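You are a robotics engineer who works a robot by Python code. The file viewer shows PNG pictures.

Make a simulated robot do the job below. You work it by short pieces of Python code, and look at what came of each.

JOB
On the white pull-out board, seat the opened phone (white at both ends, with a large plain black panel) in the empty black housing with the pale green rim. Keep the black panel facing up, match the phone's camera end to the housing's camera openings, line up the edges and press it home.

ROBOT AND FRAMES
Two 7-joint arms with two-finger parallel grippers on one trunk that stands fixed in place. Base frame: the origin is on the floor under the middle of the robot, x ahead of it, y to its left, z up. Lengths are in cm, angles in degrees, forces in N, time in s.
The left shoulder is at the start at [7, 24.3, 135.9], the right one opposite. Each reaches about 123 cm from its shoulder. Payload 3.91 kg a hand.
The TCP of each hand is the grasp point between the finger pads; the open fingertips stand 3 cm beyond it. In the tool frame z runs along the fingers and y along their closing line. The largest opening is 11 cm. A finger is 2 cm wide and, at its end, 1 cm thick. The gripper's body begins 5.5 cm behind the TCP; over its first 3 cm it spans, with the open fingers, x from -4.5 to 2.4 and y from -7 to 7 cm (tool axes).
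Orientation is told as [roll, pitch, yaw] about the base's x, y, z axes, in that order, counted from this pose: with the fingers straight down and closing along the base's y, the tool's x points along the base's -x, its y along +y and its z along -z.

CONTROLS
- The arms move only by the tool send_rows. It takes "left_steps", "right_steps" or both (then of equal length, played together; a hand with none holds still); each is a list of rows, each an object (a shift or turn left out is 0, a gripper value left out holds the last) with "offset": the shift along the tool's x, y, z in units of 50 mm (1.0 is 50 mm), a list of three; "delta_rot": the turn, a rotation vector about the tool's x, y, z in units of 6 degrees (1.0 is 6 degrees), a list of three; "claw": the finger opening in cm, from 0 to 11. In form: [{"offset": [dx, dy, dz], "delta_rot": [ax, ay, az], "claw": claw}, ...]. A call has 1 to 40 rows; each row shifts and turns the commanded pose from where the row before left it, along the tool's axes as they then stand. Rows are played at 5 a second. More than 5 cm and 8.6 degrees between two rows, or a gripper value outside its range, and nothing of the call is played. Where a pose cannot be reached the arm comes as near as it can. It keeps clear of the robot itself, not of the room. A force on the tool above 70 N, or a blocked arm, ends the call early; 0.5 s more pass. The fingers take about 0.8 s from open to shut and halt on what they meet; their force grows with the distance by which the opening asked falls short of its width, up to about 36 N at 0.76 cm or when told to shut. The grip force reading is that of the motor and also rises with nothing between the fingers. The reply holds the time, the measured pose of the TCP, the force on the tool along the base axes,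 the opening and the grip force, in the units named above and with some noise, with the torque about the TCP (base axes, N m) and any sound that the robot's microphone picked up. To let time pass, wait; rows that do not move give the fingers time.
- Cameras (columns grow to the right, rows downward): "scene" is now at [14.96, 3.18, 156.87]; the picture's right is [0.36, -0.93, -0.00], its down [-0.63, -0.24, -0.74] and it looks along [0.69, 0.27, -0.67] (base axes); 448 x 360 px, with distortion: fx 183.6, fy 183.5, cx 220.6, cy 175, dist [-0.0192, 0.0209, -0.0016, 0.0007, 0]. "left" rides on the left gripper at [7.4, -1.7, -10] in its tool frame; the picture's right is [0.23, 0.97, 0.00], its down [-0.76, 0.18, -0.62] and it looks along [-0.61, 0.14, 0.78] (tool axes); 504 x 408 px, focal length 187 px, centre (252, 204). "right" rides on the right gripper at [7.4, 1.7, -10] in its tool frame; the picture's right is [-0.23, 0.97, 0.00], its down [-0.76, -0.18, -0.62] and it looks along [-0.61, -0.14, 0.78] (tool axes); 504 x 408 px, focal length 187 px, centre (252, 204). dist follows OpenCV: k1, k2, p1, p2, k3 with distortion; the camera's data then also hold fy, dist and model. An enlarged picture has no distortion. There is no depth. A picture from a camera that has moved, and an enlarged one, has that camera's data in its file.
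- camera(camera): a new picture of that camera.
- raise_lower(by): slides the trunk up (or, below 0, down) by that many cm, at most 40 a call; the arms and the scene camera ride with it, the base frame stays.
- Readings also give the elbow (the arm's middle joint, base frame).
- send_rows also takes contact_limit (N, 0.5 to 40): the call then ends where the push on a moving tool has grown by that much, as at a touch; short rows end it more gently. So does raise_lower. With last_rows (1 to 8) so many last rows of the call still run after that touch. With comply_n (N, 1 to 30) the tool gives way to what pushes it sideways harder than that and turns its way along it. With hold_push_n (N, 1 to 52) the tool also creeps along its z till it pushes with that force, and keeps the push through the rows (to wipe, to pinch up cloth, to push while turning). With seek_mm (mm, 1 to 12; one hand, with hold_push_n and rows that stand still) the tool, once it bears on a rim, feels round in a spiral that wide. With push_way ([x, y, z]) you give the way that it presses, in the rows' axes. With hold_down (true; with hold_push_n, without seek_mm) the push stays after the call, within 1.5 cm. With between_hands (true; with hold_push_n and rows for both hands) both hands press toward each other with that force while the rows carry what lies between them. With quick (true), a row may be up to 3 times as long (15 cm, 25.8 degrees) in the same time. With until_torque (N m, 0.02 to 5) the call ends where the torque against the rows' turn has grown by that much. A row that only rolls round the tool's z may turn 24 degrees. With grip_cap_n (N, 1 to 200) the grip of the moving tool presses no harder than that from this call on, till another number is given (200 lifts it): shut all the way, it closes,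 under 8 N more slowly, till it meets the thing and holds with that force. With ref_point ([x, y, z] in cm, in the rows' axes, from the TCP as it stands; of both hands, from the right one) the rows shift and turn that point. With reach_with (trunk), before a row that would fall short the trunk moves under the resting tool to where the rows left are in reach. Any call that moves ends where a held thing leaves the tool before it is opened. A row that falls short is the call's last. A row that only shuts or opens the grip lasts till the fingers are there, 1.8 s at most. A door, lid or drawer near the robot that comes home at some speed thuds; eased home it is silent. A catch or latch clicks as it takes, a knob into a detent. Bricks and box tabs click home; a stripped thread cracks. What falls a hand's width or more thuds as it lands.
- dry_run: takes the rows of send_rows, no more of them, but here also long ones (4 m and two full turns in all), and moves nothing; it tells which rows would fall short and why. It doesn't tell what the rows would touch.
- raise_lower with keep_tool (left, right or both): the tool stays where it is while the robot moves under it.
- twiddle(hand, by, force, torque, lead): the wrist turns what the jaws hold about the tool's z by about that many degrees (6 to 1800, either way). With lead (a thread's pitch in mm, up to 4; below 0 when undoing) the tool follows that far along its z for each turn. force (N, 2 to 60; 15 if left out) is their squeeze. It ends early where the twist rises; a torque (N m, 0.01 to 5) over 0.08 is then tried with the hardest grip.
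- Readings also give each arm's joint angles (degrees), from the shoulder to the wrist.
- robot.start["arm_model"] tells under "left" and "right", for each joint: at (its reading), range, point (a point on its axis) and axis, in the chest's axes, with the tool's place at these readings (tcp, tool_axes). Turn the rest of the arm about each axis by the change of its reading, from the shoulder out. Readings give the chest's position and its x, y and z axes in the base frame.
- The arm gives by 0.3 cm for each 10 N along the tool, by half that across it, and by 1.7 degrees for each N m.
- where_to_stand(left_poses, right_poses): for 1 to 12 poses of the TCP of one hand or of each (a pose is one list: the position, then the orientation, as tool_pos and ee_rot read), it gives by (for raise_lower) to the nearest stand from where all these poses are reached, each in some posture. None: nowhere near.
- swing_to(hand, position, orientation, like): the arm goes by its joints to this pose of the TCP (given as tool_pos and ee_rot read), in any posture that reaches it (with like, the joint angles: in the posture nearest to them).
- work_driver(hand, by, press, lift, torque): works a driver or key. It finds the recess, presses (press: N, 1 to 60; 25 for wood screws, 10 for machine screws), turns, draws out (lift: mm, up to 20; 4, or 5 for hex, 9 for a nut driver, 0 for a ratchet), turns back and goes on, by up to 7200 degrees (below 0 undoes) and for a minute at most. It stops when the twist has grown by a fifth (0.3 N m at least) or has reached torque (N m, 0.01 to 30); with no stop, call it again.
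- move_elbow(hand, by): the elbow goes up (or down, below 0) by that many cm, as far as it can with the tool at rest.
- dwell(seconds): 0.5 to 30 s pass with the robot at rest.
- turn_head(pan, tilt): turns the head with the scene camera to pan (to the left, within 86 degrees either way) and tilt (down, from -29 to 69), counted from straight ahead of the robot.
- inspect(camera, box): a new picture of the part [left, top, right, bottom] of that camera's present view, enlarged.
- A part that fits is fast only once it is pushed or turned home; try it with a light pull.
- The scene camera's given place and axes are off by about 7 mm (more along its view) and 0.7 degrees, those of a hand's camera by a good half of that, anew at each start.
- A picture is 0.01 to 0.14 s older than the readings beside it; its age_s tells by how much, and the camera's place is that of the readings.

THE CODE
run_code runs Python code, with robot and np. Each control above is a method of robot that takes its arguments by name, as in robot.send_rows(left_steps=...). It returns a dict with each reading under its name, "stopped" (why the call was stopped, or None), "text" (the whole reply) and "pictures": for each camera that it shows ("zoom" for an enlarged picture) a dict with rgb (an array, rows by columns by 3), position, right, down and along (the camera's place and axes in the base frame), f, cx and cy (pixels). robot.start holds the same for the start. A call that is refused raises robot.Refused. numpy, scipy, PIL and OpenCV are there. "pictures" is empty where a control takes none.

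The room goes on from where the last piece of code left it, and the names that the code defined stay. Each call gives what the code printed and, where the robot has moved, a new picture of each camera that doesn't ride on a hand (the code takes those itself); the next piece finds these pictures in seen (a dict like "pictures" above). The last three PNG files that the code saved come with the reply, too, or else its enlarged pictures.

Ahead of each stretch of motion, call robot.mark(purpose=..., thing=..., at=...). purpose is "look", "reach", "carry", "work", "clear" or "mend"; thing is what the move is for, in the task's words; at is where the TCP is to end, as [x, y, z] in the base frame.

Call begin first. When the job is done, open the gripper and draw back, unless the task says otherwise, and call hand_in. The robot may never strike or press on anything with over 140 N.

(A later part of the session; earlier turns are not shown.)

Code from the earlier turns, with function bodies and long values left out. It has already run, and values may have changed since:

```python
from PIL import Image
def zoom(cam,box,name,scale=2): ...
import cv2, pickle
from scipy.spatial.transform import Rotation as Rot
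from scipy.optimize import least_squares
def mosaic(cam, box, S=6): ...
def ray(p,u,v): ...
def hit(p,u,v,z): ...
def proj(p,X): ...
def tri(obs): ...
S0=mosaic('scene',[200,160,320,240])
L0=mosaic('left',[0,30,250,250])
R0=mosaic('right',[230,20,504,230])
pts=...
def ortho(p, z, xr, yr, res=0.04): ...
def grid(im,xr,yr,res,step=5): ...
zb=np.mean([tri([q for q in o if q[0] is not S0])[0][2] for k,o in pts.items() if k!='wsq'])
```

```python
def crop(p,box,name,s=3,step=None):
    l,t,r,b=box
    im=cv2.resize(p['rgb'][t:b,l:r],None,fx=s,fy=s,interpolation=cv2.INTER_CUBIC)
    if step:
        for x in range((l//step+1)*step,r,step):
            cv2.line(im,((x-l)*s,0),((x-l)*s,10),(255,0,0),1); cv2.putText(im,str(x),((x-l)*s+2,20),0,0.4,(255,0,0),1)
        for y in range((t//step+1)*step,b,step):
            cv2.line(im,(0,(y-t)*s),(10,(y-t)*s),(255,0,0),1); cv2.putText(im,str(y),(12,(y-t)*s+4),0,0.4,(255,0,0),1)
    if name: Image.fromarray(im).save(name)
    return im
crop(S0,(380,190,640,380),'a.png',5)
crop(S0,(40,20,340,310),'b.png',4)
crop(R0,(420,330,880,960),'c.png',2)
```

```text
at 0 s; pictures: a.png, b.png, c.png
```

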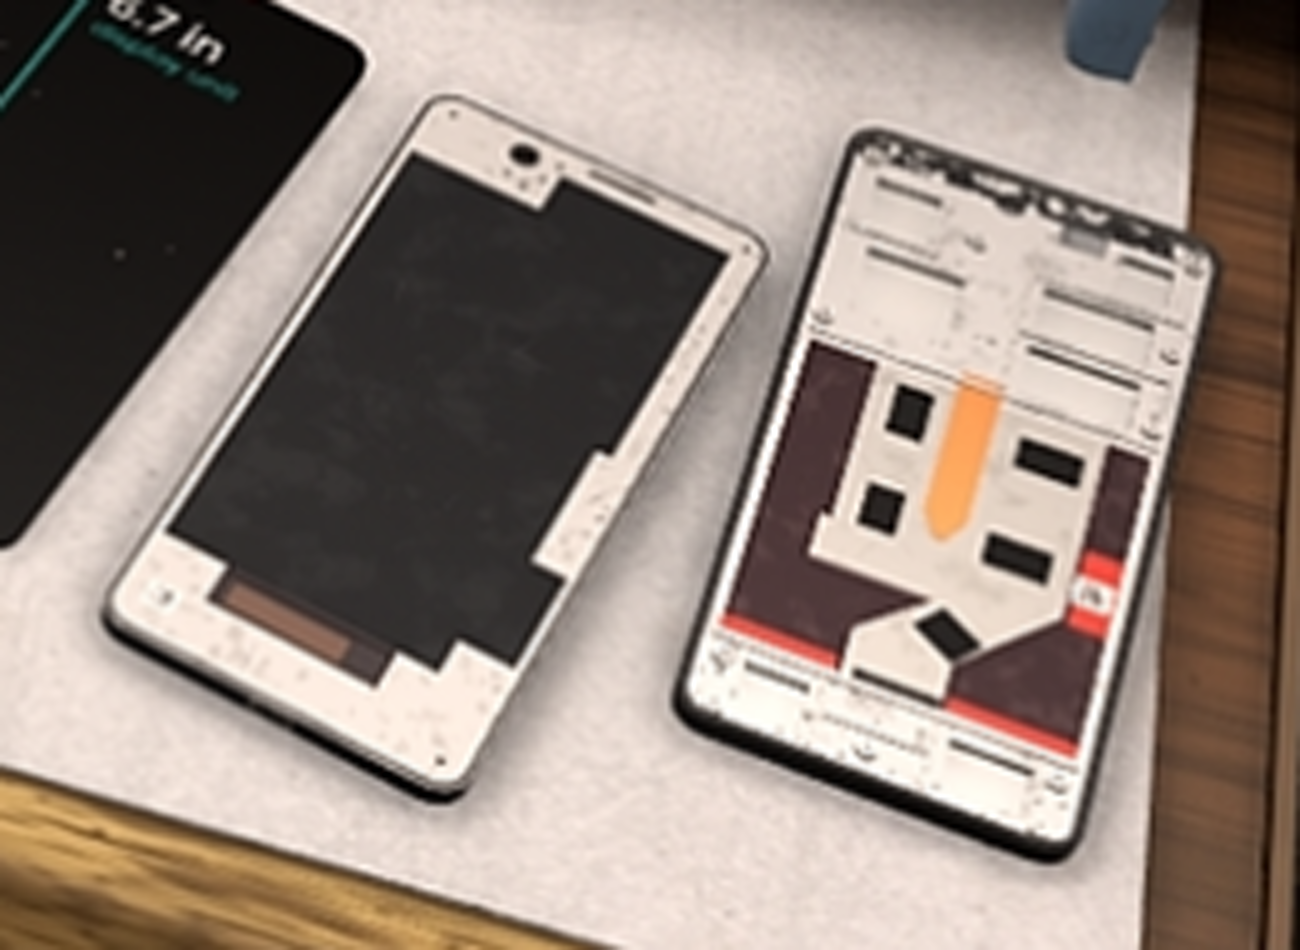

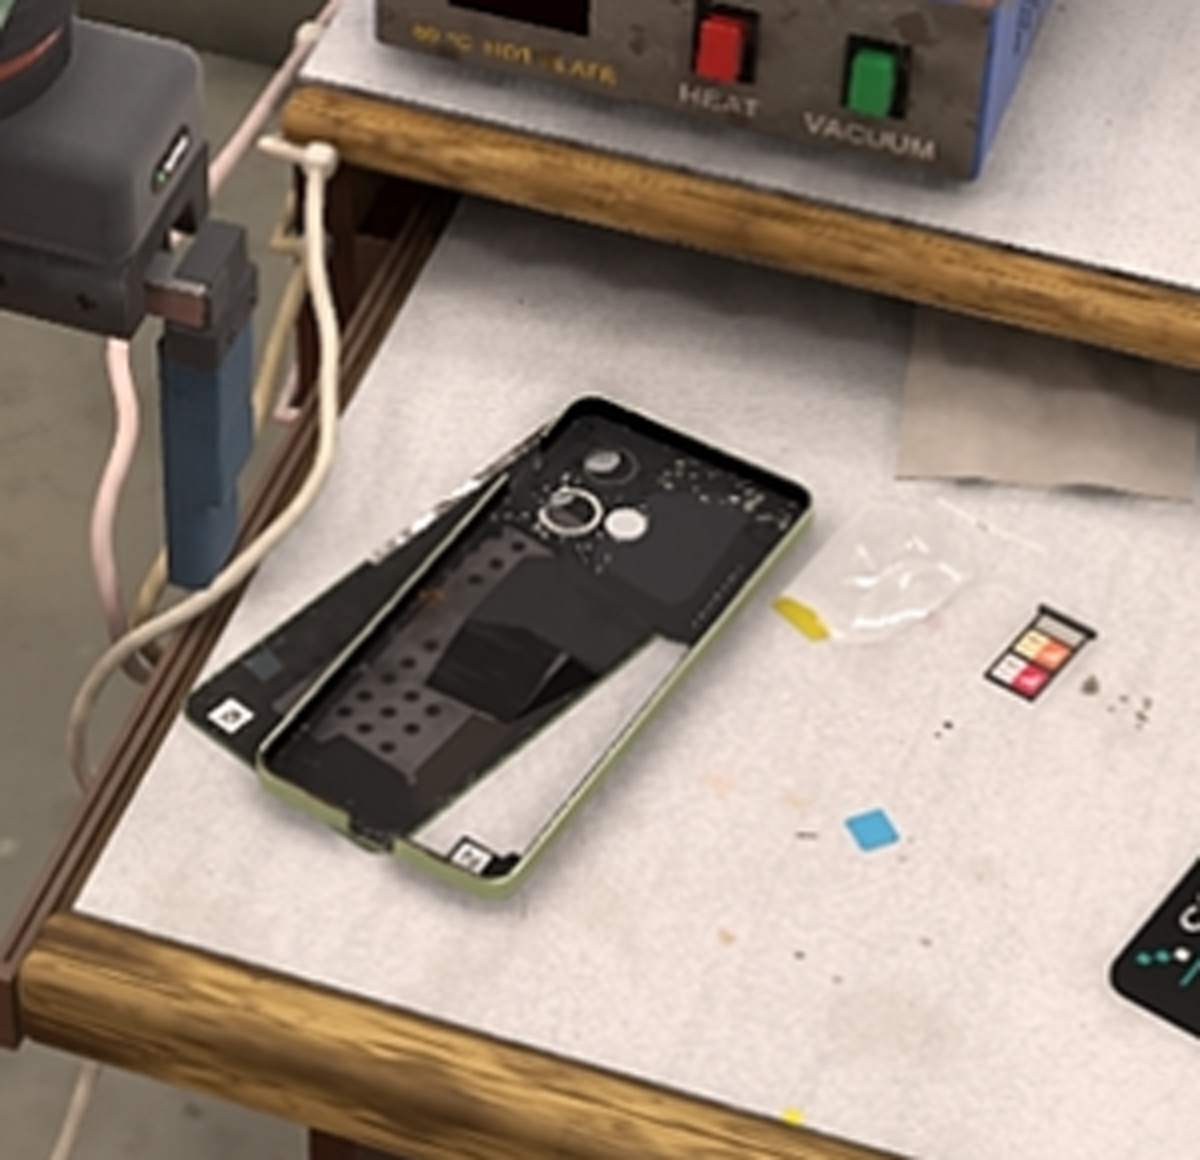

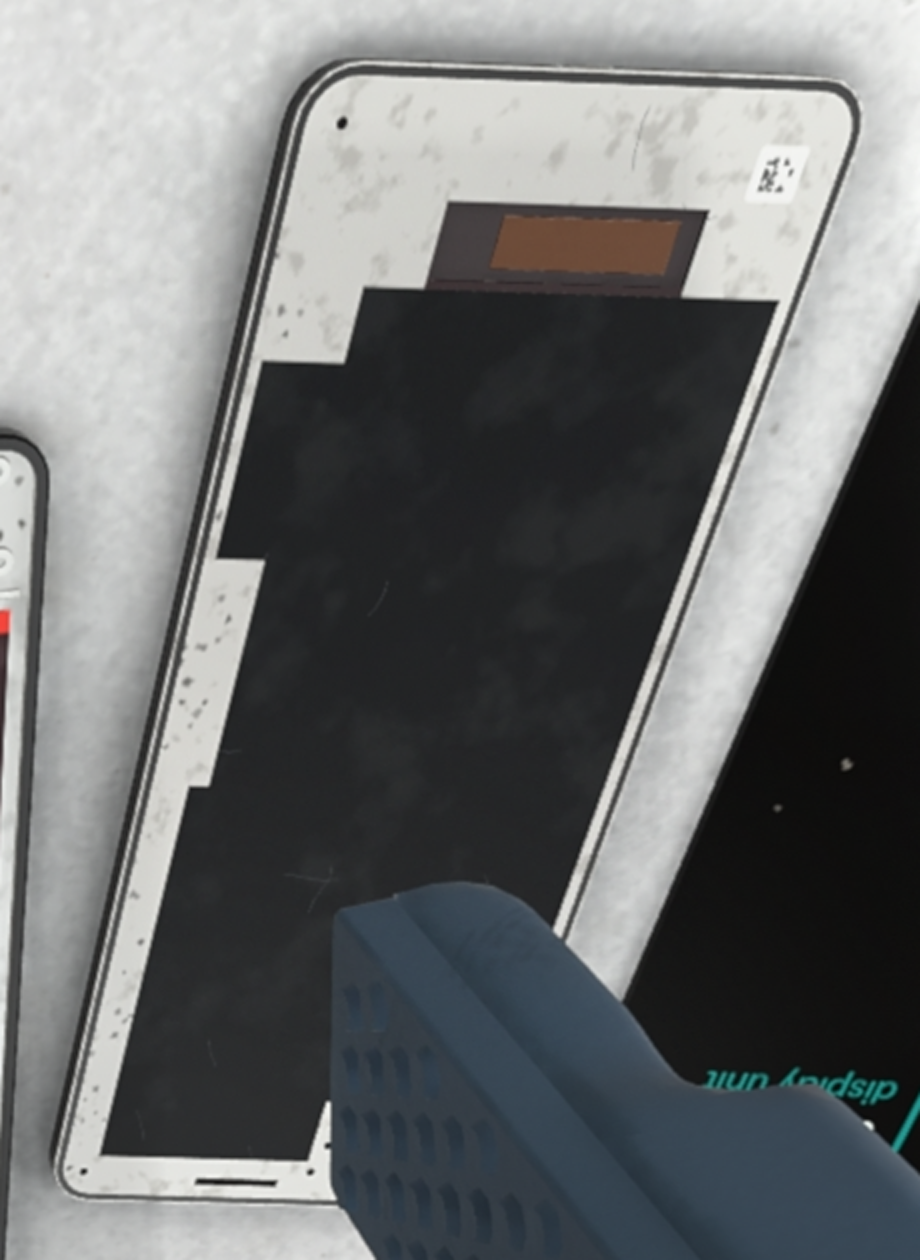

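```python
def adj(p,d):
    q=dict(p); q['position']=p['position']+p['R']@d[:3]; q['R']=p['R']@Rot.from_rotvec(np.radians(d[3:6])).as_matrix(); return q
sb=lambda u,v:(40+u/4,20+v/4); sa=lambda u,v:(380+u/5,190+v/5); rc=lambda u,v:(420+u/2,330+v/2)
ref=[(tri(pts['blue'][1:])[0],sb(872,830)),(tri(pts['dash'])[0],sb(806,835)),(tri(pts['spot'])[0],sb(800,955)),(tri(pts['pink'])[0],sb(925,942)),(tri(pts['dot'])[0],sb(947,725)),(tri(pts['wsq'][:2])[0],sb(1184,954)),
(hit(R0,*rc(846,765),72.87),sa(120,254)),(hit(R0,*rc(778,808),72.87),sa(170,250))]
f=lambda d:np.r_[np.concatenate([(proj(adj(S0,d),X)-uv)/0.4 for X,uv in ref]),d[:3]/0.7,d[3:]/0.7]
s=least_squares(f,np.zeros(6)); print(s.x.round(2),s.fun.round(1)); S0c=adj(S0,s.x)
for n,a,b in [('screw',sa(440,762),rc(342,123)),('screw2',sa(747,250),rc(84,1171)),('c',sa(166,530),rc(778,302)),('c2',sa(728,257),rc(101,1155))]:
    print(n,*[np.round(x,2) for x in tri([(S0c,*a),(R0,*b)])])
# desk edge (line along y): intersect in x-z
def xz(p,u,v): d=ray(p,u,v); return p['position'][[0,2]],d[[0,2]]
def ixz(a,b):
    t=np.linalg.solve(np.array([a[1],-b[1]]).T,b[0]-a[0]); return a[0]+t[0]*a[1]
print('desk top white edge',ixz(xz(S0c,*sb(700,170)),xz(R0,1350,1070)))
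print('ring',tri([(S0c,*sb(570,512)),(L0,1064,1080)]),'qr',tri([(S0c,*sb(231,715)),(L0,1301,826)]),'qr2',tri([(S0c,*sb(470,857)),(L0,990,665)]))
print('cable',tri([(S0c,*sb(328,440)),(L0,1282,1110)]))
def rpy2R(rpy):
    return Rot.from_euler('xyz',rpy,degrees=True).as_matrix()@np.diag([-1.,1,-1])
print(robot.where_to_stand(left_poses=[[90,27,84,0,0,-13],[90.2,-3.3,76,0,0,-14],[90.2,-3.3,81,0,0,-14],[92.2,26.8,76.5,0,0,-13]]))
```

```text
[ 0.31 -0.17  1.94  0.5   0.11 -0.21] [ 0.1  0.1  0.3  0.2 -0.5 -0.7  0.8 -0.1  0.8  0.5 -0.4  0.9 -0.4 -0.4
 -0.6 -0.4  0.4 -0.2  2.8  0.7  0.2 -0.3]
screw [82.54 -4.28 73.09] [0.03 0.03]
screw2 [96.52 -8.17 73.46] [0. 0.]
c [85.82  1.21 73.26] [0.01 0.01]
c2 [96.38 -7.86 73.29] [0.01 0.01]
desk top white edge [102.28858077  81.12591791]
ring (array([96.90430204, 27.60456602, 72.99436367]), [np.float64(0.0016577952372183236), np.float64(0.001657795237232474)]) qr (array([87.25504113, 33.44830171, 72.54537067]), [np.float64(0.012732278112747701), np.float64(0.012732278112745795)]) qr2 (array([84.67876535, 26.07564393, 72.83117143]), [np.float64(0.031133556351397272), np.float64(0.03113355635140863)])
cable (array([95.56424945, 34.06320078, 74.40085064]), [np.float64(0.17176207477650465), np.float64(0.17176207477655697)])
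{'stopped': None, 'text': 'by: -30.0', 'by': -30.0, 'pictures': {}}
at 0 s; pictures: scene
```

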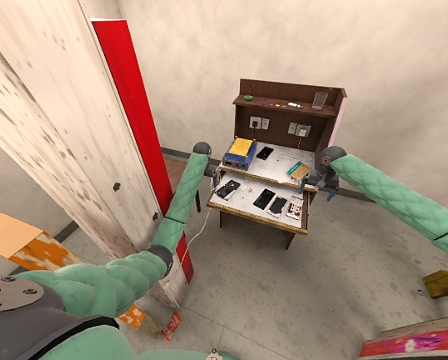

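```python
def make_rows(p0,R0_,way,step=2.5,rstep=5.0,ease=True):
    # way: list of (pos, R, claw or None); straight legs, eased over the whole path
    P=[np.array(p0,float)]+[np.array(w[0],float) for w in way]; Rs=[R0_]+[w[1] for w in way]
    Ls=[max(np.linalg.norm(P[i+1]-P[i])/step,np.degrees(Rot.from_matrix(Rs[i].T@Rs[i+1]).magnitude())/rstep,1e-6) for i in range(len(way))]
    T=sum(Ls); n=max(1,int(np.ceil(T*(1.3 if ease else 1))))
    u=np.arange(1,n+1)/n
    if ease and n>2: u=0.45*u+0.55*(0.5-0.5*np.cos(np.pi*u))
    cum=np.r_[0,np.cumsum(Ls)]; rows=[]; p=P[0]; R=Rs[0]
    for s_ in u*T:
        i=min(np.searchsorted(cum,s_-1e-9)-1,len(way)-1); i=max(i,0); a=(s_-cum[i])/Ls[i]
        pn=P[i]+a*(P[i+1]-P[i]); Rn=Rs[i]@Rot.from_rotvec(a*Rot.from_matrix(Rs[i].T@Rs[i+1]).as_rotvec()).as_matrix()
        row={'offset':(R.T@(pn-p)/5).tolist(),'delta_rot':(np.degrees(Rot.from_matrix(R.T@Rn).as_rotvec())/6).tolist()}
        if way[i][2] is not None: row['claw']=float(way[i][2])
        rows.append(row); p,R=pn,Rn
    return rows
p0=np.array(robot.start['left_tool_pos']); Rt0=rpy2R(robot.start['left_ee_rot'])
Y=lambda a:rpy2R([0,0,a])
rows=make_rows(p0,Rt0,[([92,26.8,82],Y(-13),None),([90.2,-3.3,82],Y(-14),None),([90.2,-3.3,75.9],Y(-14),None),([90.2,-3.3,80],Y(-14),None),([92.2,26.8,80],Y(-13),None),([92.2,26.8,76],Y(-13),None),([98,25.5,76],Y(-13),None),([86,28,76],Y(-13),None)],step=4,ease=False)
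print(len(rows)); print(robot.dry_run(left_steps=rows)['text'])
```

```text
28
every row is in reach
at 0 s; pictures: scene
```

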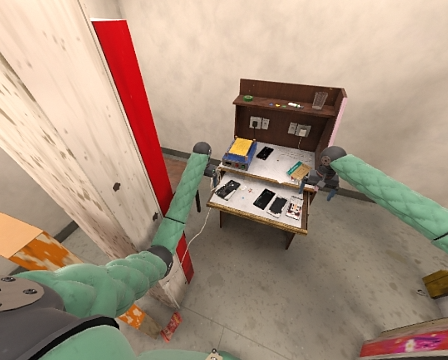

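```python
LOG=[]
def show(r):
    global cur
    cur=r; LOG.append({k:v for k,v in r.items() if k!='pictures'})
    print('\n'.join(l for l in r['text'].split('\n') if not l.startswith(('right_','chest axes','head','trunk'))))
    if r['stopped']: print('STOPPED',r['stopped'])
def pose(r=None):
    r=r or cur
    return np.array(r['left_tool_pos']),rpy2R(r['left_ee_rot'])
cur=robot.start
L0['tcp']=pose(robot.start)
robot.mark(purpose='reach',thing='opened phone',at=[90.2,-3.3,76.0])
rows=make_rows(*pose(),[([89.0,27.3,81.5],Y(-13),8.4)],step=2.5)
r=robot.send_rows(left_steps=rows); show(r); print(len(rows),list(r['pictures']))
L1=mosaic('left',[0,0,420,270]); L1['tcp']=pose()
print(L1['position'],L1['sd'].round(4))
Image.fromarray(L1['rgb']).resize((1260,810),Image.LANCZOS).save('a.png')
```

```text
clock: 2.9
left_tool_pos: [89.03, 27.32, 81.79]
left_ee_rot: [0.0, 0.0, -12.9]
left_contact_force: [-0.2, 0.0, 0.6]
left_torque: [-0.03, -0.03, 0.0]
left_finger_gap: 8.41
left_grip_force: 0.1
left_joint angles: [32.4, 7.4, -6.9, 73.4, 10.3, -104.3, -8.3]
left_elbow: [38.46, 30.68, 92.45]
left joints allow a turn about the tool's z of: [190.0, -140.0]
chest position: [1.52, -0.14, 135.77]
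8 []
[81.24 27.35 91.83] [0. 0. 0. 0. 0. 0. 0. 0. 0. 0. 0. 0.]
at 3 s; pictures: scene, a.png
```

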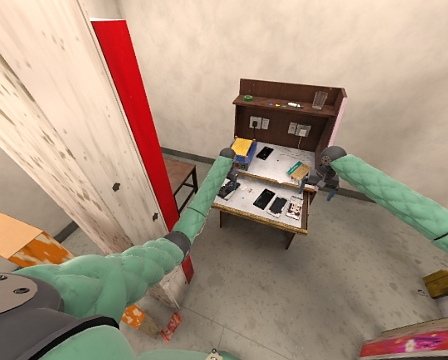

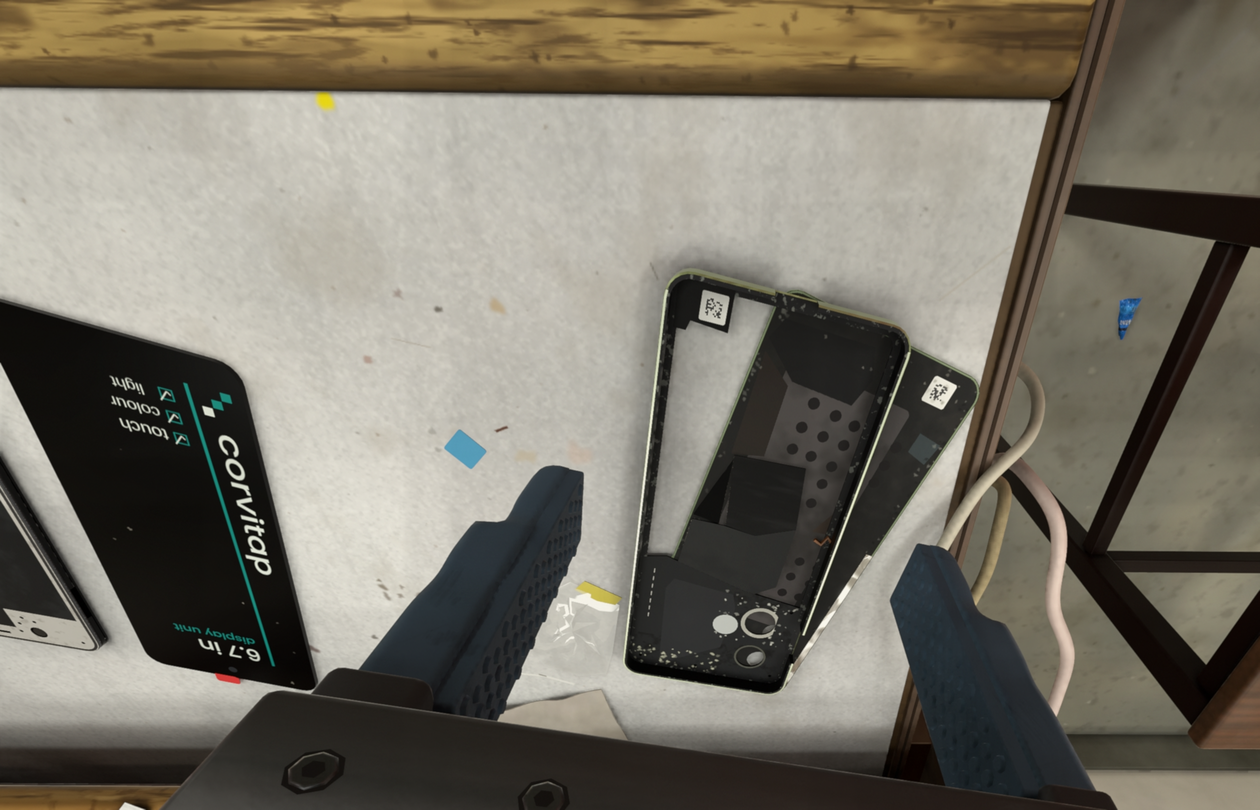

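```python
rows=make_rows(*pose(),[([90.1,-3.35,79.3],Y(-14),8.4)],step=3.2)
r=robot.send_rows(left_steps=rows); show(r); print(len(rows))
L2=mosaic('left',[60,0,504,290]); L2['tcp']=pose()
print(L2['position'])
Image.fromarray(L2['rgb']).resize((1332,870),Image.LANCZOS).save('a.png')
R2=mosaic('right',[230,20,504,230])
Image.fromarray(R2['rgb']).resize((1096,840),Image.LANCZOS).save('b.png')
```

```text
clock: 5.9
left_tool_pos: [89.96, -3.3, 79.17]
left_ee_rot: [0.2, -0.3, -13.9]
left_contact_force: [0.1, -1.6, -0.1]
left_torque: [0.02, -0.02, -0.01]
left_finger_gap: 8.41
left_grip_force: 0.1
left_joint angles: [37.1, -10.2, -16.7, 60.2, 1.9, -97.5, 5.7]
left_elbow: [41.81, 13.46, 95.53]
left joints allow a turn about the tool's z of: [200.0, -30.0]
chest position: [1.45, -0.36, 135.86]
13
[82.36 -3.31 89.15]
at 6 s; pictures: scene, a.png, b.png
```

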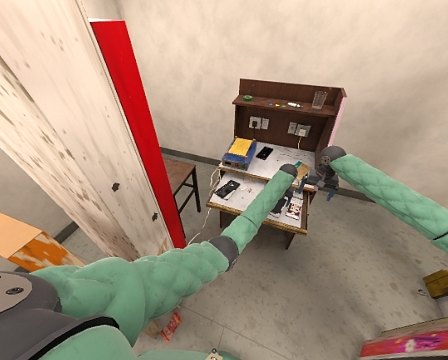

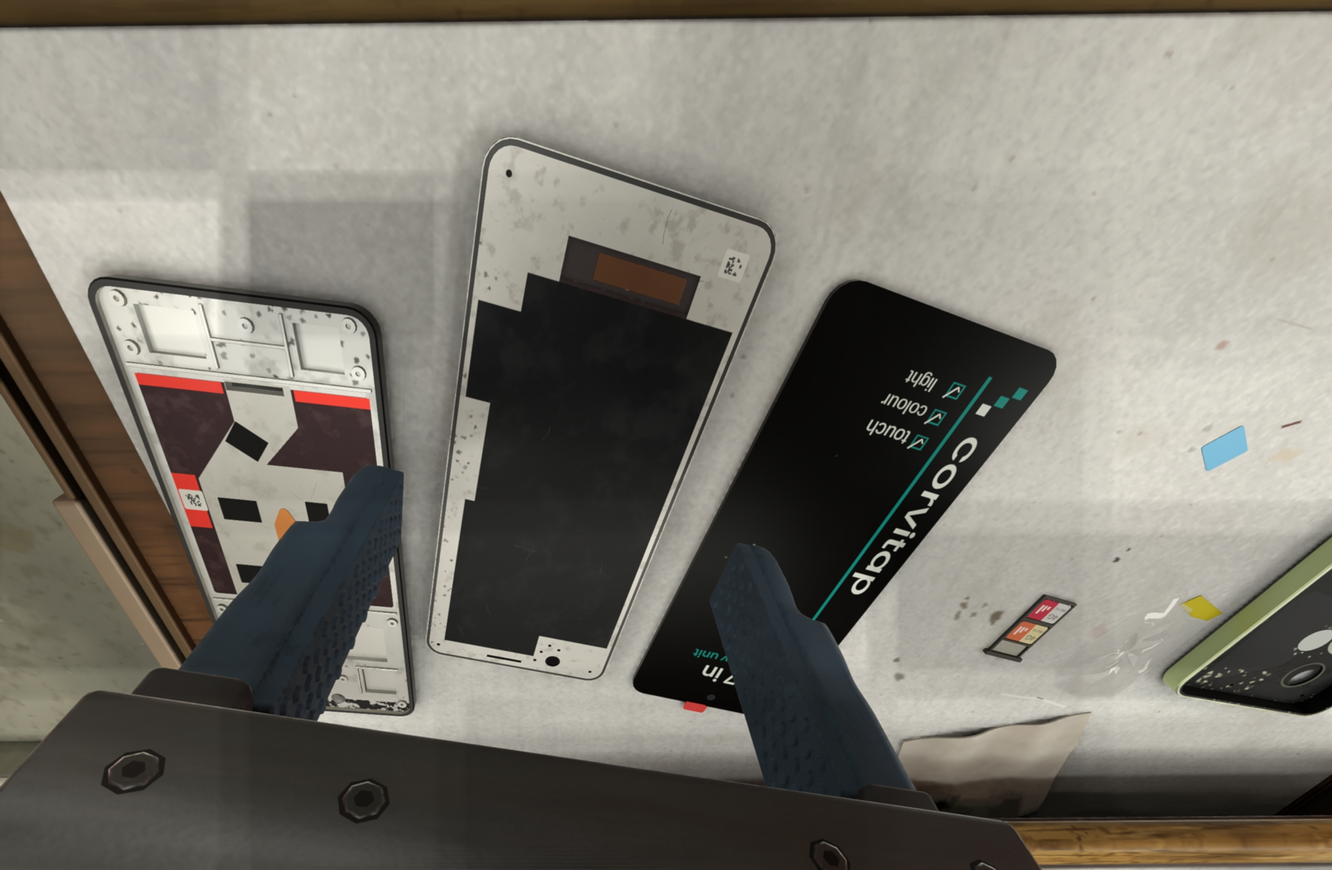

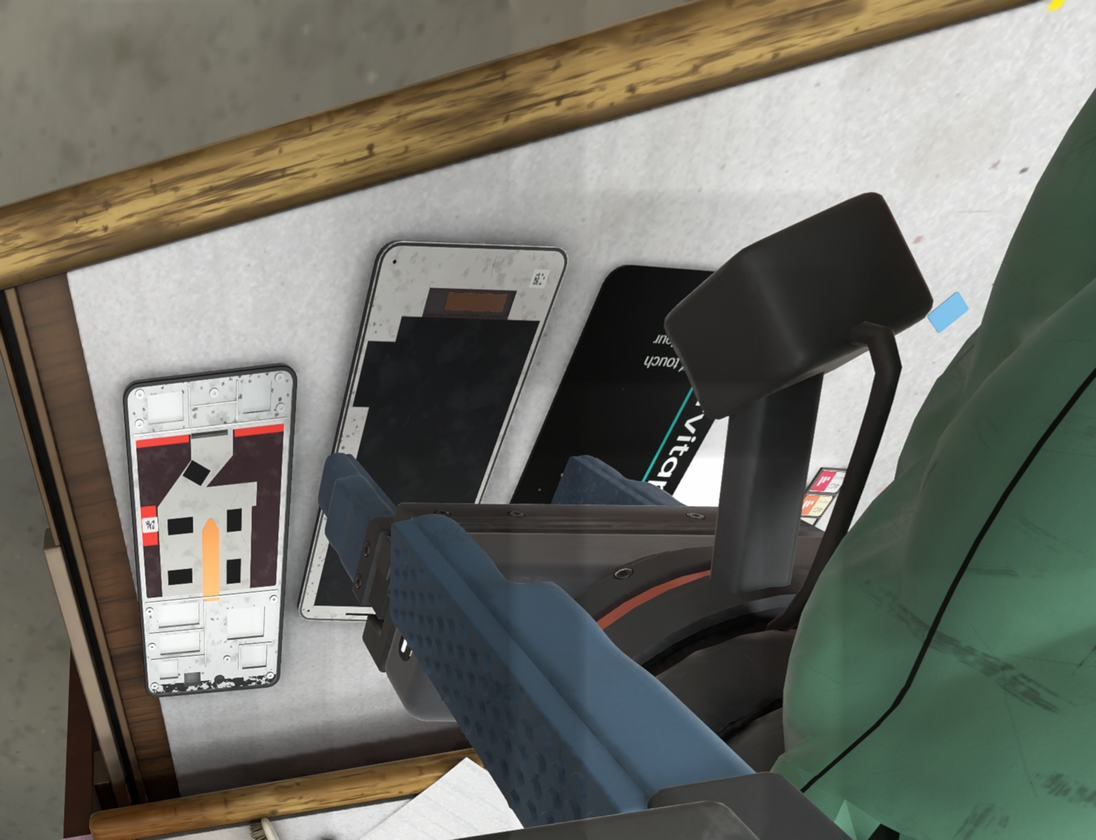

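```python
def gray(im): return cv2.cvtColor(im,cv2.COLOR_RGB2GRAY).astype(np.float32)
def patch(p,X,half,res):
    g=np.arange(-half,half+1)*res
    A,B=np.meshgrid(g,g,indexing='ij')
    uv=proj(p,np.stack([X[0]+A,X[1]+B,np.full_like(A,X[2])],-1)).astype(np.float32)-0.5
    h,w=p['rgb'].shape[:2]
    if uv.min()<0 or uv[...,0].max()>w-1 or uv[...,1].max()>h-1: return None
    if 'g' not in p: p['g']=gray(p['rgb'])
    return cv2.remap(p['g'],uv[...,0],uv[...,1],cv2.INTER_CUBIC)
def match(pa,pb,X,half=25,srch=25,res=0.02,blur=1.5):
    a=patch(pa,X,half,res); b=patch(pb,X,half+srch,res)
    if a is None or b is None: return None
    a=cv2.GaussianBlur(a,(0,0),blur); b=cv2.GaussianBlur(b,(0,0),blur)
    m=cv2.matchTemplate(b,a,cv2.TM_CCOEFF_NORMED); i,j=np.unravel_index(m.argmax(),m.shape)
    if i in(0,2*srch) or j in(0,2*srch): return None
    di=0.5*(m[i-1,j]-m[i+1,j])/(m[i-1,j]-2*m[i,j]+m[i+1,j]); dj=0.5*(m[i,j-1]-m[i,j+1])/(m[i,j-1]-2*m[i,j]+m[i,j+1])
    Xb=np.array(X)+[(i+di-srch)*res,(j+dj-srch)*res,0]
    return proj(pb,Xb),m[i,j],Xb-X
V={'L0':L0,'L1':L1,'L2':L2,'R0':R0}
seeds=[]
for u,v in [(465,449),(501,429),(438,309),(368,360),(397,293),(497,306),(383,586),(655,270),(526,456),(317,651)]: seeds.append(('board','L1',hit(L1,2*u,2*v,72.66)))
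for u,v in [(1118,558),(996,618),(898,676),(895,658),(1011,159),(1170,53),(1201,607)]: seeds.append(('board','L2',hit(L2,2*u,2*v,72.66)))
for u,v in [(983,410),(955,391),(936,417),(918,442),(920,379),(882,424),(960,455),(930,495),(895,540),(860,580),(686,670)]: seeds.append(('disp','L2',hit(L2,2*u,2*v,72.87)))
for u,v in [(509,173),(733,266),(570,238),(700,277),(731,333),(528,274),(479,301),(521,311),(489,402),(474,499),(445,640),(538,637),(552,661),(604,648),(504,658)]: seeds.append(('phone','L2',hit(L2,2*u,2*v,73.3)))
for u,v in [(713,308),(725,624),(700,660),(660,652)]: seeds.append(('hfloor','L1',hit(L1,2*u,2*v,73.0)))
for u,v in [(939,393),(823,436),(813,403),(832,470),(822,541),(790,576)]: seeds.append(('cover','L1',hit(L1,2*u,2*v,72.8)))
tracks=[]
for kind,vn,X in seeds:
    o={vn:proj(V[vn],X)}; txt=''
    for k in V:
        if k==vn: continue
        m=match(V[vn],V[k],X)
        if m and m[1]>0.85: o[k]=m[0]; txt+=f' {k}:{m[1]:.2f}{m[2][:2].round(2)}'
    if len(o)>1:
        t=tri([(V[k],*uv) for k,uv in o.items()]); tracks.append((kind,o,t[0])); print(len(tracks)-1,kind,vn,t[0].round(2),np.round(t[1],2),txt)
a=crop(L2,(640,900,860,1160),None,4,20); b=crop(L2,(1380,1050,1600,1310),None,4,20)
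Image.fromarray((255*(np.hstack([a,b])/255)**0.55).astype(np.uint8)).save('a.png')
```

```text
0 board L1 [89.23 17.05 72.67] [0.03 0.03 0.06]  L0:0.99[-0.    0.02] R0:0.96[0.09 0.05]
1 board L1 [88.51 18.52 72.66] [0.03 0.03 0.06]  L0:0.93[-0.    0.03] R0:0.99[0.1  0.04]
2 board L1 [84.8  17.63 72.65] [0.04 0.04 0.08]  L0:0.99[0.   0.02] R0:0.99[0.12 0.02]
3 board L1 [86.28 14.87 72.66] [0.04 0.05 0.09]  L0:0.97[-0.01  0.03] R0:0.98[0.13 0.04]
4 board L1 [84.37 16.55 72.66] [0.04 0.04 0.08]  L0:0.98[-0.    0.03] R0:0.97[0.13 0.03]
5 board L1 [84.67 19.45 72.63] [0.01 0.01]  L0:0.99[0.   0.02]
6 board L1 [95.26 11.68 72.69] [0.03 0.05 0.08]  L0:1.00[-0.02  0.03] R0:1.00[0.12 0.1 ]
7 board L1 [83.63 24.46 73.18] [0. 0.]  L0:0.96[ 0.16 -0.14]
8 board L1 [98.97  7.15 72.77] [0.06 0.09 0.15]  L0:1.00[-0.03  0.04] R0:0.97[0.23 0.25]
9 board L2 [80.68  9.8  72.17] [0.18 0.18]  R0:0.85[-0.07  0.46]
10 disp L2 [88.07  8.59 72.59] [0.11 0.11]  L1:0.99[-0.24  0.49]
11 disp L2 [87.5   7.54 72.6 ] [0.12 0.12]  L1:0.98[-0.25  0.47]
12 disp L2 [88.25  7.28 72.6 ] [0.12 0.12]  L1:0.99[-0.24  0.48]
13 disp L2 [89.02  7.03 72.59] [0.11 0.11]  L1:0.98[-0.24  0.48]
14 disp L2 [87.15  6.41 72.6 ] [0.12 0.12]  L1:0.99[-0.25  0.46]
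15 disp L2 [88.44  5.75 72.61] [0.11 0.11]  L1:0.99[-0.24  0.46]
16 phone L2 [82.43 -4.65 74.26] [0.09 0.09]  R0:0.95[-0.    0.46]
17 phone L2 [84.05  0.17 74.87] [0.12 0.12]  R0:0.97[-0.05  0.48]
18 phone L2 [83.57 -3.41 74.43] [0.09 0.09]  R0:1.00[-0.01  0.47]
19 phone L2 [84.27 -0.53 74.82] [0.1 0.1]  R0:0.99[-0.04  0.47]
20 phone L2 [85.34  0.21 75.27] [0.08 0.08]  R0:1.00[-0.04  0.49]
21 phone L2 [84.26 -4.38 74.42] [0.06 0.06]  R0:1.00[-0.01  0.48]
22 phone L2 [84.81 -5.58 74.36] [0.04 0.04]  R0:0.94[0.01 0.48]
23 phone L2 [85.02 -4.6  74.44] [0.05 0.05]  R0:1.00[-0.    0.48]
24 phone L2 [96.75 -6.09 74.04] [0.11 0.11]  R0:0.99[0.02 0.45]
25 hfloor L1 [84.65 26.06 72.86] [0.01 0.01]  L0:0.97[-0.02  0.06]
26 hfloor L1 [97.16 26.04 72.77] [0. 0.]  L0:0.98[-0.03  0.07]
27 hfloor L1 [99.23 24.85 72.92] [0.02 0.03 0.04]  L0:0.98[-0.04  0.07] R0:0.98[ 0.07 -0.05]
28 hfloor L1 [98.74 23.03 72.94] [0.03 0.03]  R0:0.99[ 0.08 -0.06]
29 cover L1 [87.16 33.45 72.74] [0.01 0.01]  L0:0.99[-0.    0.03]
30 cover L1 [88.64 29.71 72.73] [0.01 0.01]  L0:0.99[-0.    0.03]
31 cover L1 [87.51 29.29 72.73] [0.01 0.01]  L0:0.99[-0.    0.03]
32 cover L1 [89.9  30.14 72.73] [0. 0.]  L0:0.95[-0.01  0.02]
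33 cover L1 [94.61 28.82 72.7 ] [0. 0.]  L0:0.99[-0.01  0.04]
at 6 s; pictures: a.png
```

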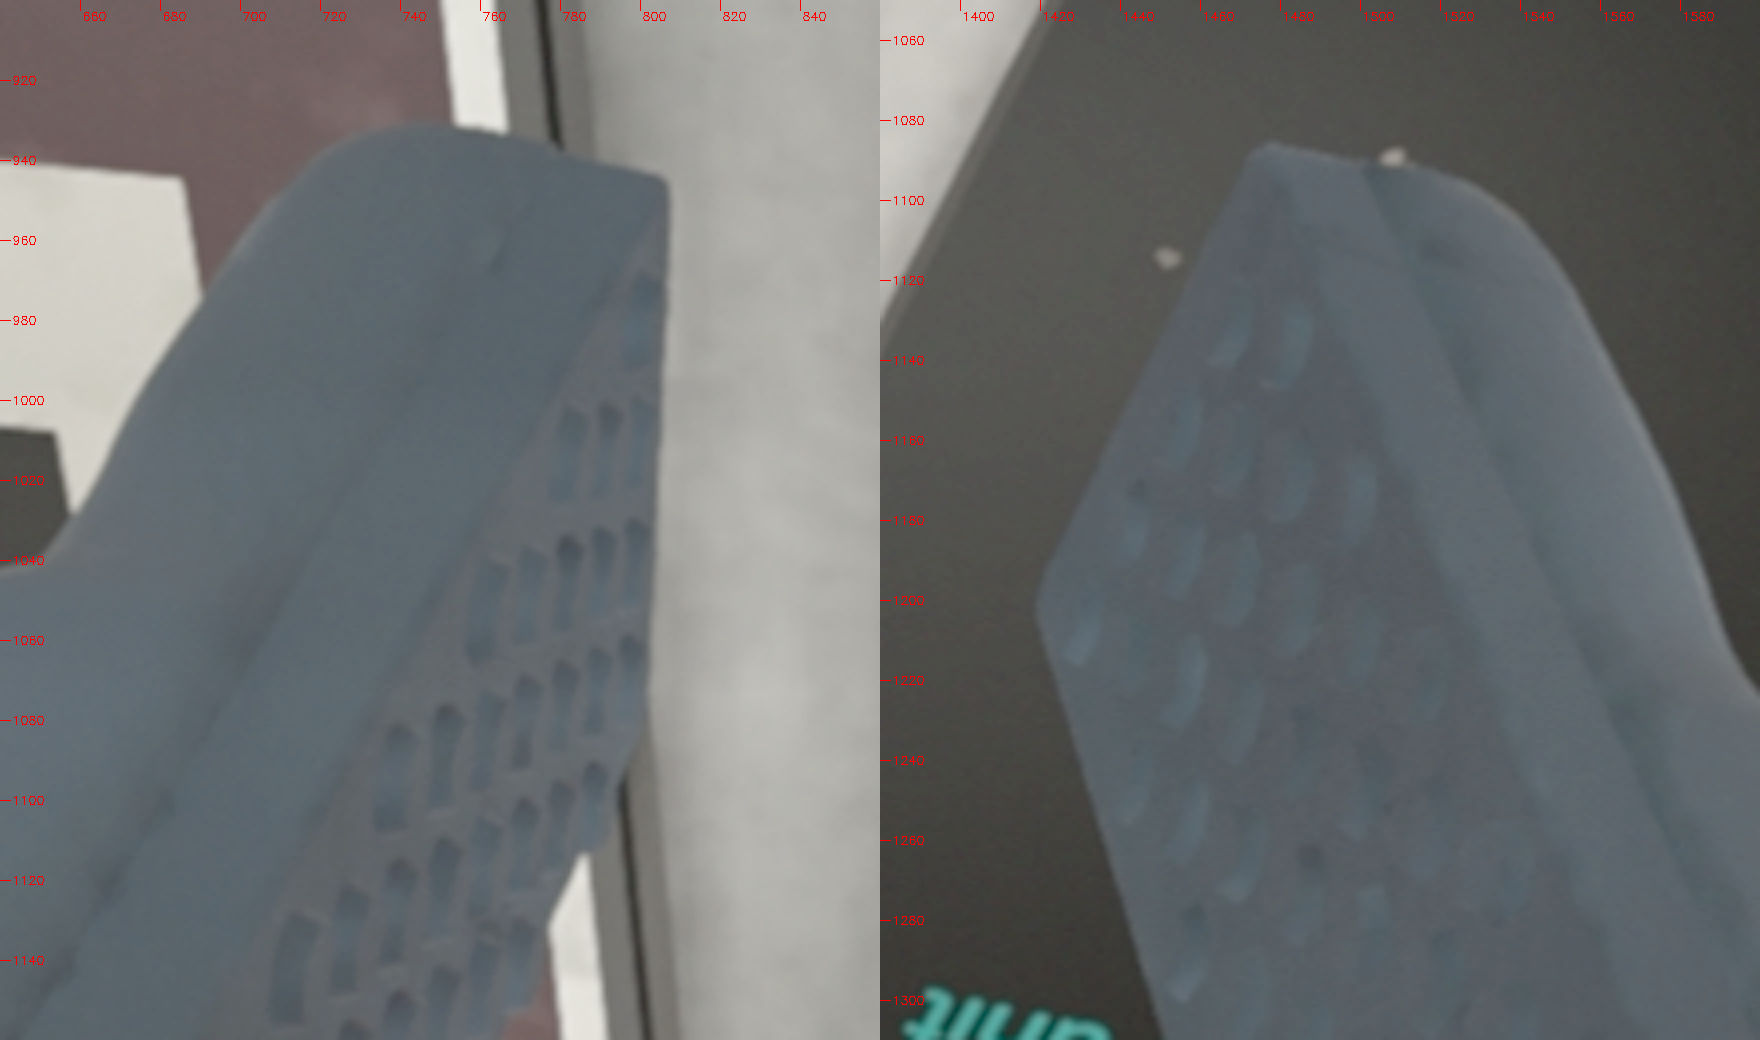

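```python
print(L2['sd'].round(4),L2['position'],L2['R'].round(4))
r=robot.camera(camera='left'); print(r['text']); print({k:v for k,v in r['pictures']['left'].items() if k!='rgb'})
L2b=mosaic('left',[60,0,504,290]); print(L2b['sd'].round(4),L2b['position'],L2b['R'].round(4))
for X in [(82.5,-4.4,73.3),(96.5,-8.1,73.3),(89.23,17.05,72.67),(88,8.8,72.87)]:
    X=np.array(X)
    print([None if m is None else (m[1].round(2),m[2].round(3)) for m in [match(R0,L2,X,srch=50),match(R0,L2b,X,srch=50),match(L1,L2b,X,srch=50),match(R0,R2,X,srch=50)]])
print(R0['position'],R2['position'])
```

```text
[0. 0. 0. 0. 0. 0. 0. 0. 0. 0. 0. 0.] [82.36 -3.31 89.15] [[ 0.0127  0.7801  0.6255]
 [ 0.9999 -0.0109 -0.0067]
 [ 0.0016  0.6255 -0.7802]]
taken
{'position': array([82.36, -3.31, 89.15]), 'right': array([0.0127, 0.9999, 0.0016]), 'down': array([ 0.7801, -0.0109,  0.6255]), 'along': array([ 0.6255, -0.0067, -0.7802]), 'f': 186.8, 'cx': 252.0, 'cy': 204.0, 'age_s': 0.137}
[0. 0. 0. 0. 0. 0. 0. 0. 0. 0. 0. 0.] [82.36 -3.31 89.15] [[ 0.0127  0.7801  0.6255]
 [ 0.9999 -0.0109 -0.0067]
 [ 0.0016  0.6255 -0.7802]]
[(np.float32(0.92), array([ 0.011, -0.459,  0.   ])), (np.float32(0.92), array([ 0.013, -0.461,  0.   ])), None, (np.float32(0.98), array([0.005, 0.016, 0.   ]))]
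[(np.float32(0.98), array([-0.055, -0.541,  0.   ])), (np.float32(0.98), array([-0.055, -0.543,  0.   ])), None, (np.float32(0.99), array([0.004, 0.01 , 0.   ]))]
[None, None, None, (np.float32(0.99), array([0.007, 0.007, 0.   ]))]
[(np.float32(0.99), array([ 0.082, -0.549,  0.   ])), (np.float32(0.99), array([ 0.082, -0.549,  0.   ])), (np.float32(0.99), array([ 0.242, -0.488,  0.   ])), (np.float32(0.29), array([-0.593, -0.704,  0.   ]))]
[ 76.57 -14.62 105.94] [ 76.57 -14.67 105.97]
at 6 s; pictures: 156_zoom.png, 157_zoom.png, 158_zoom.png
```

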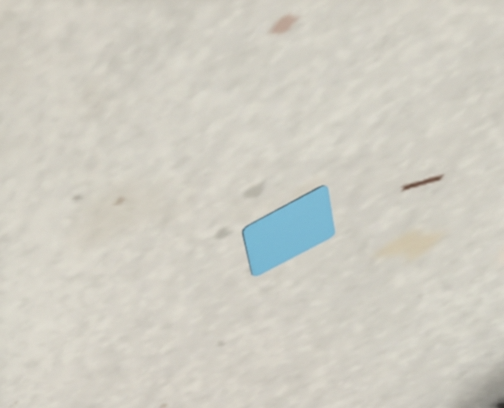

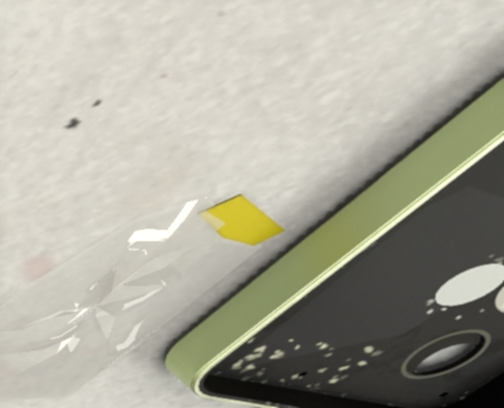

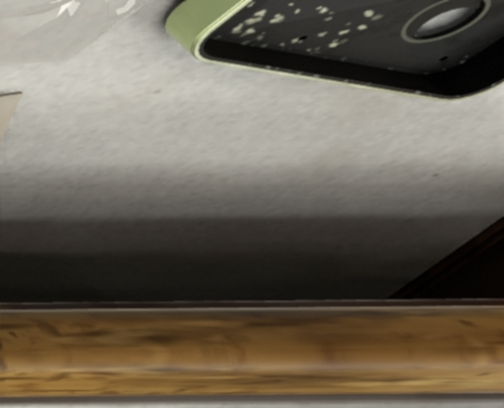

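```python
r=robot.dwell(seconds=0.5); show(r)
L3=mosaic('left',[60,0,504,290]); L3['tcp']=pose(); print(L3['position'],L3['R'].round(4))
for X in [(82.5,-4.4,73.3),(96.5,-8.1,73.3),(88,8.8,72.87)]:
    X=np.array(X); print([None if m is None else (m[1].round(2),m[2].round(3)) for m in [match(R0,L3,X,srch=50),match(L2,L3,X,srch=50)]])
V={'L0':L0,'L1':L1,'L3':L3,'R0':R0}
tracks=[]
for kind,vn,X in seeds:
    vn='L3' if vn=='L2' else vn
    o={vn:proj(V[vn],X)}; txt=''
    for k in V:
        if k==vn: continue
        m=match(V[vn],V[k],X,srch=45)
        if m and m[1]>0.92: o[k]=m[0]; txt+=f' {k}:{m[1]:.2f}{m[2][:2].round(2)}'
    if len(o)>1:
        t=tri([(V[k],*uv) for k,uv in o.items()]); tracks.append((kind,o,X)); print(len(tracks)-1,kind,vn,t[0].round(2),txt)
Image.fromarray(L3['rgb'][::4,::4]).save('a.png')
```

```text
clock: 6.4
left_tool_pos: [89.96, -3.31, 79.17]
left_ee_rot: [0.1, -0.3, -14.0]
left_contact_force: [-0.2, -0.3, -0.8]
left_mean force: [0.55, -0.29, 0.18]
left_torque: [0.04, 0.01, 0.03]
left_finger_gap: 8.41
left_grip_force: 0.1
left_joint angles: [37.0, -10.2, -16.7, 60.2, 2.0, -97.5, 5.7]
left_elbow: [41.81, 13.46, 95.53]
chest position: [1.44, -0.36, 135.86]
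[82.35 -3.31 89.15] [[ 0.013   0.7798  0.6258]
 [ 0.9999 -0.0107 -0.0074]
 [ 0.001   0.6259 -0.7799]]
[(np.float32(0.92), array([-0.01 , -0.462,  0.   ])), (np.float32(1.0), array([-0.018, -0.005,  0.   ]))]
[(np.float32(0.98), array([-0.118, -0.527,  0.   ])), (np.float32(1.0), array([-0.062,  0.015,  0.   ]))]
[(np.float32(0.99), array([ 0.051, -0.573,  0.   ])), (np.float32(1.0), array([-0.032, -0.019,  0.   ]))]
0 board L1 [89.23 17.05 72.67]  L0:0.99[-0.    0.02] R0:0.96[0.09 0.05]
1 board L1 [88.51 18.52 72.66]  L0:0.93[-0.    0.03] R0:0.99[0.1  0.04]
2 board L1 [84.8  17.63 72.65]  L0:0.99[0.   0.02] R0:0.99[0.12 0.02]
3 board L1 [86.28 14.87 72.66]  L0:0.97[-0.01  0.03] R0:0.98[0.13 0.04]
4 board L1 [84.37 16.55 72.66]  L0:0.98[-0.    0.03] R0:0.97[0.13 0.03]
5 board L1 [84.67 19.45 72.63]  L0:0.99[0.   0.02]
6 board L1 [95.42 11.51 72.51]  L0:1.00[-0.02  0.03] L3:1.00[ 0.12 -0.59] R0:1.00[0.12 0.1 ]
7 board L1 [83.63 24.46 73.18]  L0:0.96[ 0.16 -0.14]
8 board L1 [98.97  7.15 72.77]  L0:1.00[-0.03  0.04] R0:0.97[0.23 0.25]
9 board L3 [93.47 16.11 72.49]  L0:0.96[-0.16  0.65] R0:0.96[-0.05  0.7 ]
10 board L3 [96.18 13.02 72.51]  L0:1.00[-0.14  0.64] R0:1.00[-0.01  0.71]
11 board L3 [99.3  10.34 72.53]  L0:0.98[-0.1   0.63] R0:0.97[0.05 0.72]
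12 board L3 [98.24  9.85 72.53]  L0:0.94[-0.11  0.62] R0:0.94[0.04 0.7 ]
13 disp L3 [88.03  8.78 72.73]  L0:0.99[-0.22  0.54] L1:0.99[-0.21  0.51] R0:0.99[-0.05  0.57]
14 disp L3 [87.49  7.73 72.76]  L1:0.99[-0.22  0.5 ] R0:0.99[-0.04  0.56]
15 disp L3 [88.21  7.48 72.74]  L0:0.97[-0.22  0.53] L1:0.98[-0.21  0.5 ] R0:0.99[-0.04  0.57]
16 disp L3 [88.97  7.23 72.74]  L0:0.98[-0.22  0.54] L1:0.99[-0.2  0.5] R0:0.99[-0.04  0.58]
17 disp L3 [87.14  6.59 72.77]  L1:0.99[-0.22  0.48] R0:0.99[-0.04  0.55]
18 disp L3 [88.42  5.94 72.78]  L1:0.99[-0.21  0.49] R0:0.98[-0.03  0.56]
19 disp L3 [89.41  8.68 72.73]  L0:0.98[-0.21  0.56] L1:0.99[-0.19  0.52] R0:0.99[-0.04  0.59]
20 disp L3 [90.76  8.28 72.74]  L0:0.99[-0.2   0.56] L1:0.99[-0.18  0.53] R0:0.99[-0.03  0.6 ]
21 disp L3 [92.44  7.74 72.74]  L0:0.99[-0.18  0.57] L1:0.99[-0.16  0.54] R0:0.99[-0.01  0.62]
22 disp L3 [94.11  7.06 72.75]  L0:0.99[-0.16  0.57] L1:0.99[-0.14  0.54] R0:0.99[0.01 0.63]
23 disp L3 [99.57  1.21 72.19]  L1:0.93[0.82 0.86]
24 phone L3 [82.43 -4.65 74.29]  R0:0.95[0.02 0.47]
25 phone L3 [84.05  0.15 74.96]  R0:0.97[-0.02  0.49]
26 phone L3 [83.57 -3.41 74.47]  R0:1.00[0.01 0.48]
27 phone L3 [84.27 -0.54 74.89]  R0:0.99[-0.01  0.48]
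28 phone L3 [85.34  0.19 75.34]  R0:1.00[-0.01  0.5 ]
29 phone L3 [84.26 -4.39 74.44]  R0:1.00[0.02 0.48]
30 phone L3 [84.82 -5.58 74.37]  R0:0.93[0.04 0.48]
31 phone L3 [85.02 -4.6  74.46]  R0:1.00[0.02 0.48]
32 phone L3 [87.17 -5.6  74.43]  R0:1.00[0.03 0.5 ]
33 phone L3 [90.05 -6.35 74.33]  R0:1.00[0.06 0.51]
34 phone L3 [95.82 -8.11 74.11]  R0:1.00[0.11 0.53]
35 phone L3 [96.69 -6.04 74.18]  R0:0.98[0.12 0.57]
36 hfloor L1 [84.65 26.06 72.86]  L0:0.97[-0.02  0.06]
37 hfloor L1 [97.16 26.04 72.77]  L0:0.98[-0.03  0.07]
38 hfloor L1 [99.36 24.81 72.77]  L0:0.98[-0.04  0.07]
39 hfloor L1 [98.74 23.03 72.94]  R0:0.99[ 0.08 -0.06]
40 cover L1 [87.16 33.45 72.74]  L0:0.99[-0.    0.03]
41 cover L1 [88.64 29.71 72.73]  L0:0.99[-0.    0.03]
42 cover L1 [87.51 29.29 72.73]  L0:0.99[-0.    0.03]
43 cover L1 [89.9  30.14 72.73]  L0:0.95[-0.01  0.02]
44 cover L1 [94.61 28.82 72.7 ]  L0:0.99[-0.01  0.04]
at 6 s; pictures: scene, a.png
```

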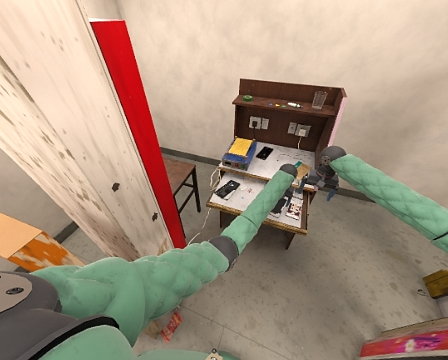

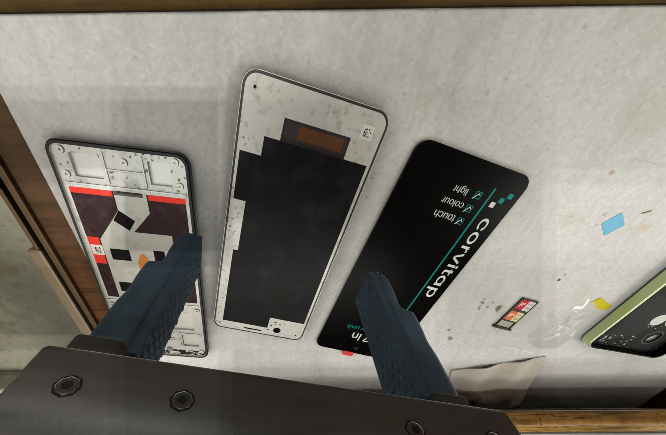

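```python
tr=[t for i,t in enumerate(tracks) if i not in (7,8,23)]
# camera in tool frame (nominal) from the readings
def cam_in_tool(p):
    t,R=p['tcp']; return R.T@(p['position']-t), R.T@p['R']
cts=[cam_in_tool(p) for p in (L0,L1,L2,L3)]
for c in cts: print(c[0].round(3),np.degrees(Rot.from_matrix(cts[0][1].T@c[1]).as_rotvec()).round(2))
Ct=np.mean([c[0] for c in cts],0); CR=Rot.from_matrix([c[1] for c in cts]).mean().as_matrix()
def toolcam(p): q=dict(p); q['position']=Ct; q['R']=CR; return q
fing=[((1,-1),(807.5,944)),((-1,-1),(802,1080)),((1,1),(1474.5,1085)),((-1,1),(1418.5,1200))]
for s_,uv in fing: print(s_,hit(toolcam(L3),*uv,3.0).round(3))
kinds=['board','disp','phone','hfloor','cover']
def bundle(V,tr,usef=True):
    names=list(V); n=len(names)
    def unpack(x):
        dl,dr=x[:6],x[6:12]; pv=x[12:12+6*n].reshape(n,6); zs=x[12+6*n:17+6*n]; w=x[17+6*n]; XY=x[18+6*n:].reshape(-1,2)
        cams={k:adj(adj(V[k],dl if k[0]=='L' else dr),pv[i]) for i,k in enumerate(names)}
        return dl,dr,pv,zs,w,XY,cams
    def f(x):
        dl,dr,pv,zs,w,XY,cams=unpack(x); res=[]
        for (kind,o,X),xy in zip(tr,XY):
            P=np.r_[xy,zs[kinds.index(kind)]]
            for k,uv in o.items(): res.append((proj(cams[k],P)-uv)/0.5)
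        if usef:
            c=adj(toolcam(L3),dl)
            for s_,uv in fing: res.append((proj(c,[s_[0]*w,s_[1]*4.205,3.0])-uv)/4)
        sg=np.array([.25]*3+[.3]*3)
        return np.r_[np.concatenate(res),dl/sg,dr/sg,(pv/np.array([.02]*3+[.05]*3)).ravel(),(w-0.7)/0.5]
    x0=np.r_[np.zeros(12+6*n),72.66,72.87,73.3,72.85,72.73,0.7,np.concatenate([t[2][:2] for t in tr])]
    s=least_squares(f,x0,loss='soft_l1'); out=unpack(s.x)
    print('dl',out[0].round(3),'dr',out[1].round(3),'\npv',out[2].round(3),'\nz',out[3].round(3),'w',out[4].round(3),'rms',np.sqrt(np.mean(s.fun**2)).round(2))
    return out
o1=bundle(V,tr,False); o2=bundle(V,tr,True)
for o in (o1,o2): print([hit(adj(toolcam(L3),o[0]),*uv,3.0).round(3) for s_,uv in fing])
```

```text
[  7.385  -1.622 -10.087] [0. 0. 0.]
[  7.6   -1.71 -10.04] [ 0.05  0.03 -0.03]
[  7.323  -1.8   -10.025] [ 0.3   0.03 -0.02]
[  7.332  -1.824 -10.022] [ 0.25  0.13 -0.05]
(1, -1) [ 0.643 -4.55   3.   ]
(-1, -1) [-1.365 -4.54   3.   ]
(1, 1) [0.634 4.328 3.   ]
(-1, 1) [-1.378  4.319  3.   ]
dl [ 0.65  -0.061  0.187 -0.276  0.324 -0.27 ] dr [ 0.032  0.117 -0.121 -0.027 -0.079 -0.025] 
pv [[ 0.003 -0.002 -0.01  -0.    -0.018 -0.045]
 [-0.005 -0.     0.081  0.026  0.004  0.009]
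 [ 0.003  0.002 -0.011 -0.035  0.021  0.02 ]
 [ 0.     0.001 -0.001 -0.001 -0.002 -0.001]] 
z [72.175 72.371 72.779 72.417 72.323] w 0.7 rms 0.38
dl [ 0.139 -0.416  0.531 -0.264  0.217 -0.179] dr [-0.45  -0.167  0.269 -0.016 -0.187  0.056] 
pv [[ 0.012 -0.023 -0.009  0.017 -0.009 -0.034]
 [-0.013  0.028  0.132 -0.    -0.001  0.005]
 [ 0.006  0.001 -0.014 -0.032  0.027  0.019]
 [-0.001 -0.001  0.001 -0.    -0.004  0.002]] 
z [71.688 71.887 72.299 71.926 71.831] w 0.957 rms 0.52
[array([ 0.733, -3.786,  3.   ]), array([-1.256, -3.764,  3.   ]), array([0.776, 4.992, 3.   ]), array([-1.221,  5.001,  3.   ])]
[array([ 0.942, -4.216,  3.   ]), array([-0.971, -4.2  ,  3.   ]), array([0.965, 4.225, 3.   ]), array([-0.955,  4.229,  3.   ])]
at 6 s; pictures: none, as the robot has not moved
```

```python
R3=mosaic('right',[230,20,504,230]); S3=mosaic('scene',[200,160,320,240])
gam=lambda a,g=0.55:(255*(a/255)**g).astype(np.uint8)
a=crop(L0,(940,700,1120,940),None,4,20); b=crop(R0,(540,740,720,980),None,4,20)
Image.fromarray(gam(np.hstack([a,b]))).save('a.png')
a=crop(R3,(450,650,630,890),None,4,20); b=crop(R3,(800,640,980,880),None,4,20)
Image.fromarray(gam(np.hstack([a,b]))).save('b.png')
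crop(S3,(380,120,680,380),'c.png',4,20)
```

```text
at 6 s; pictures: a.png, b.png, c.png
```

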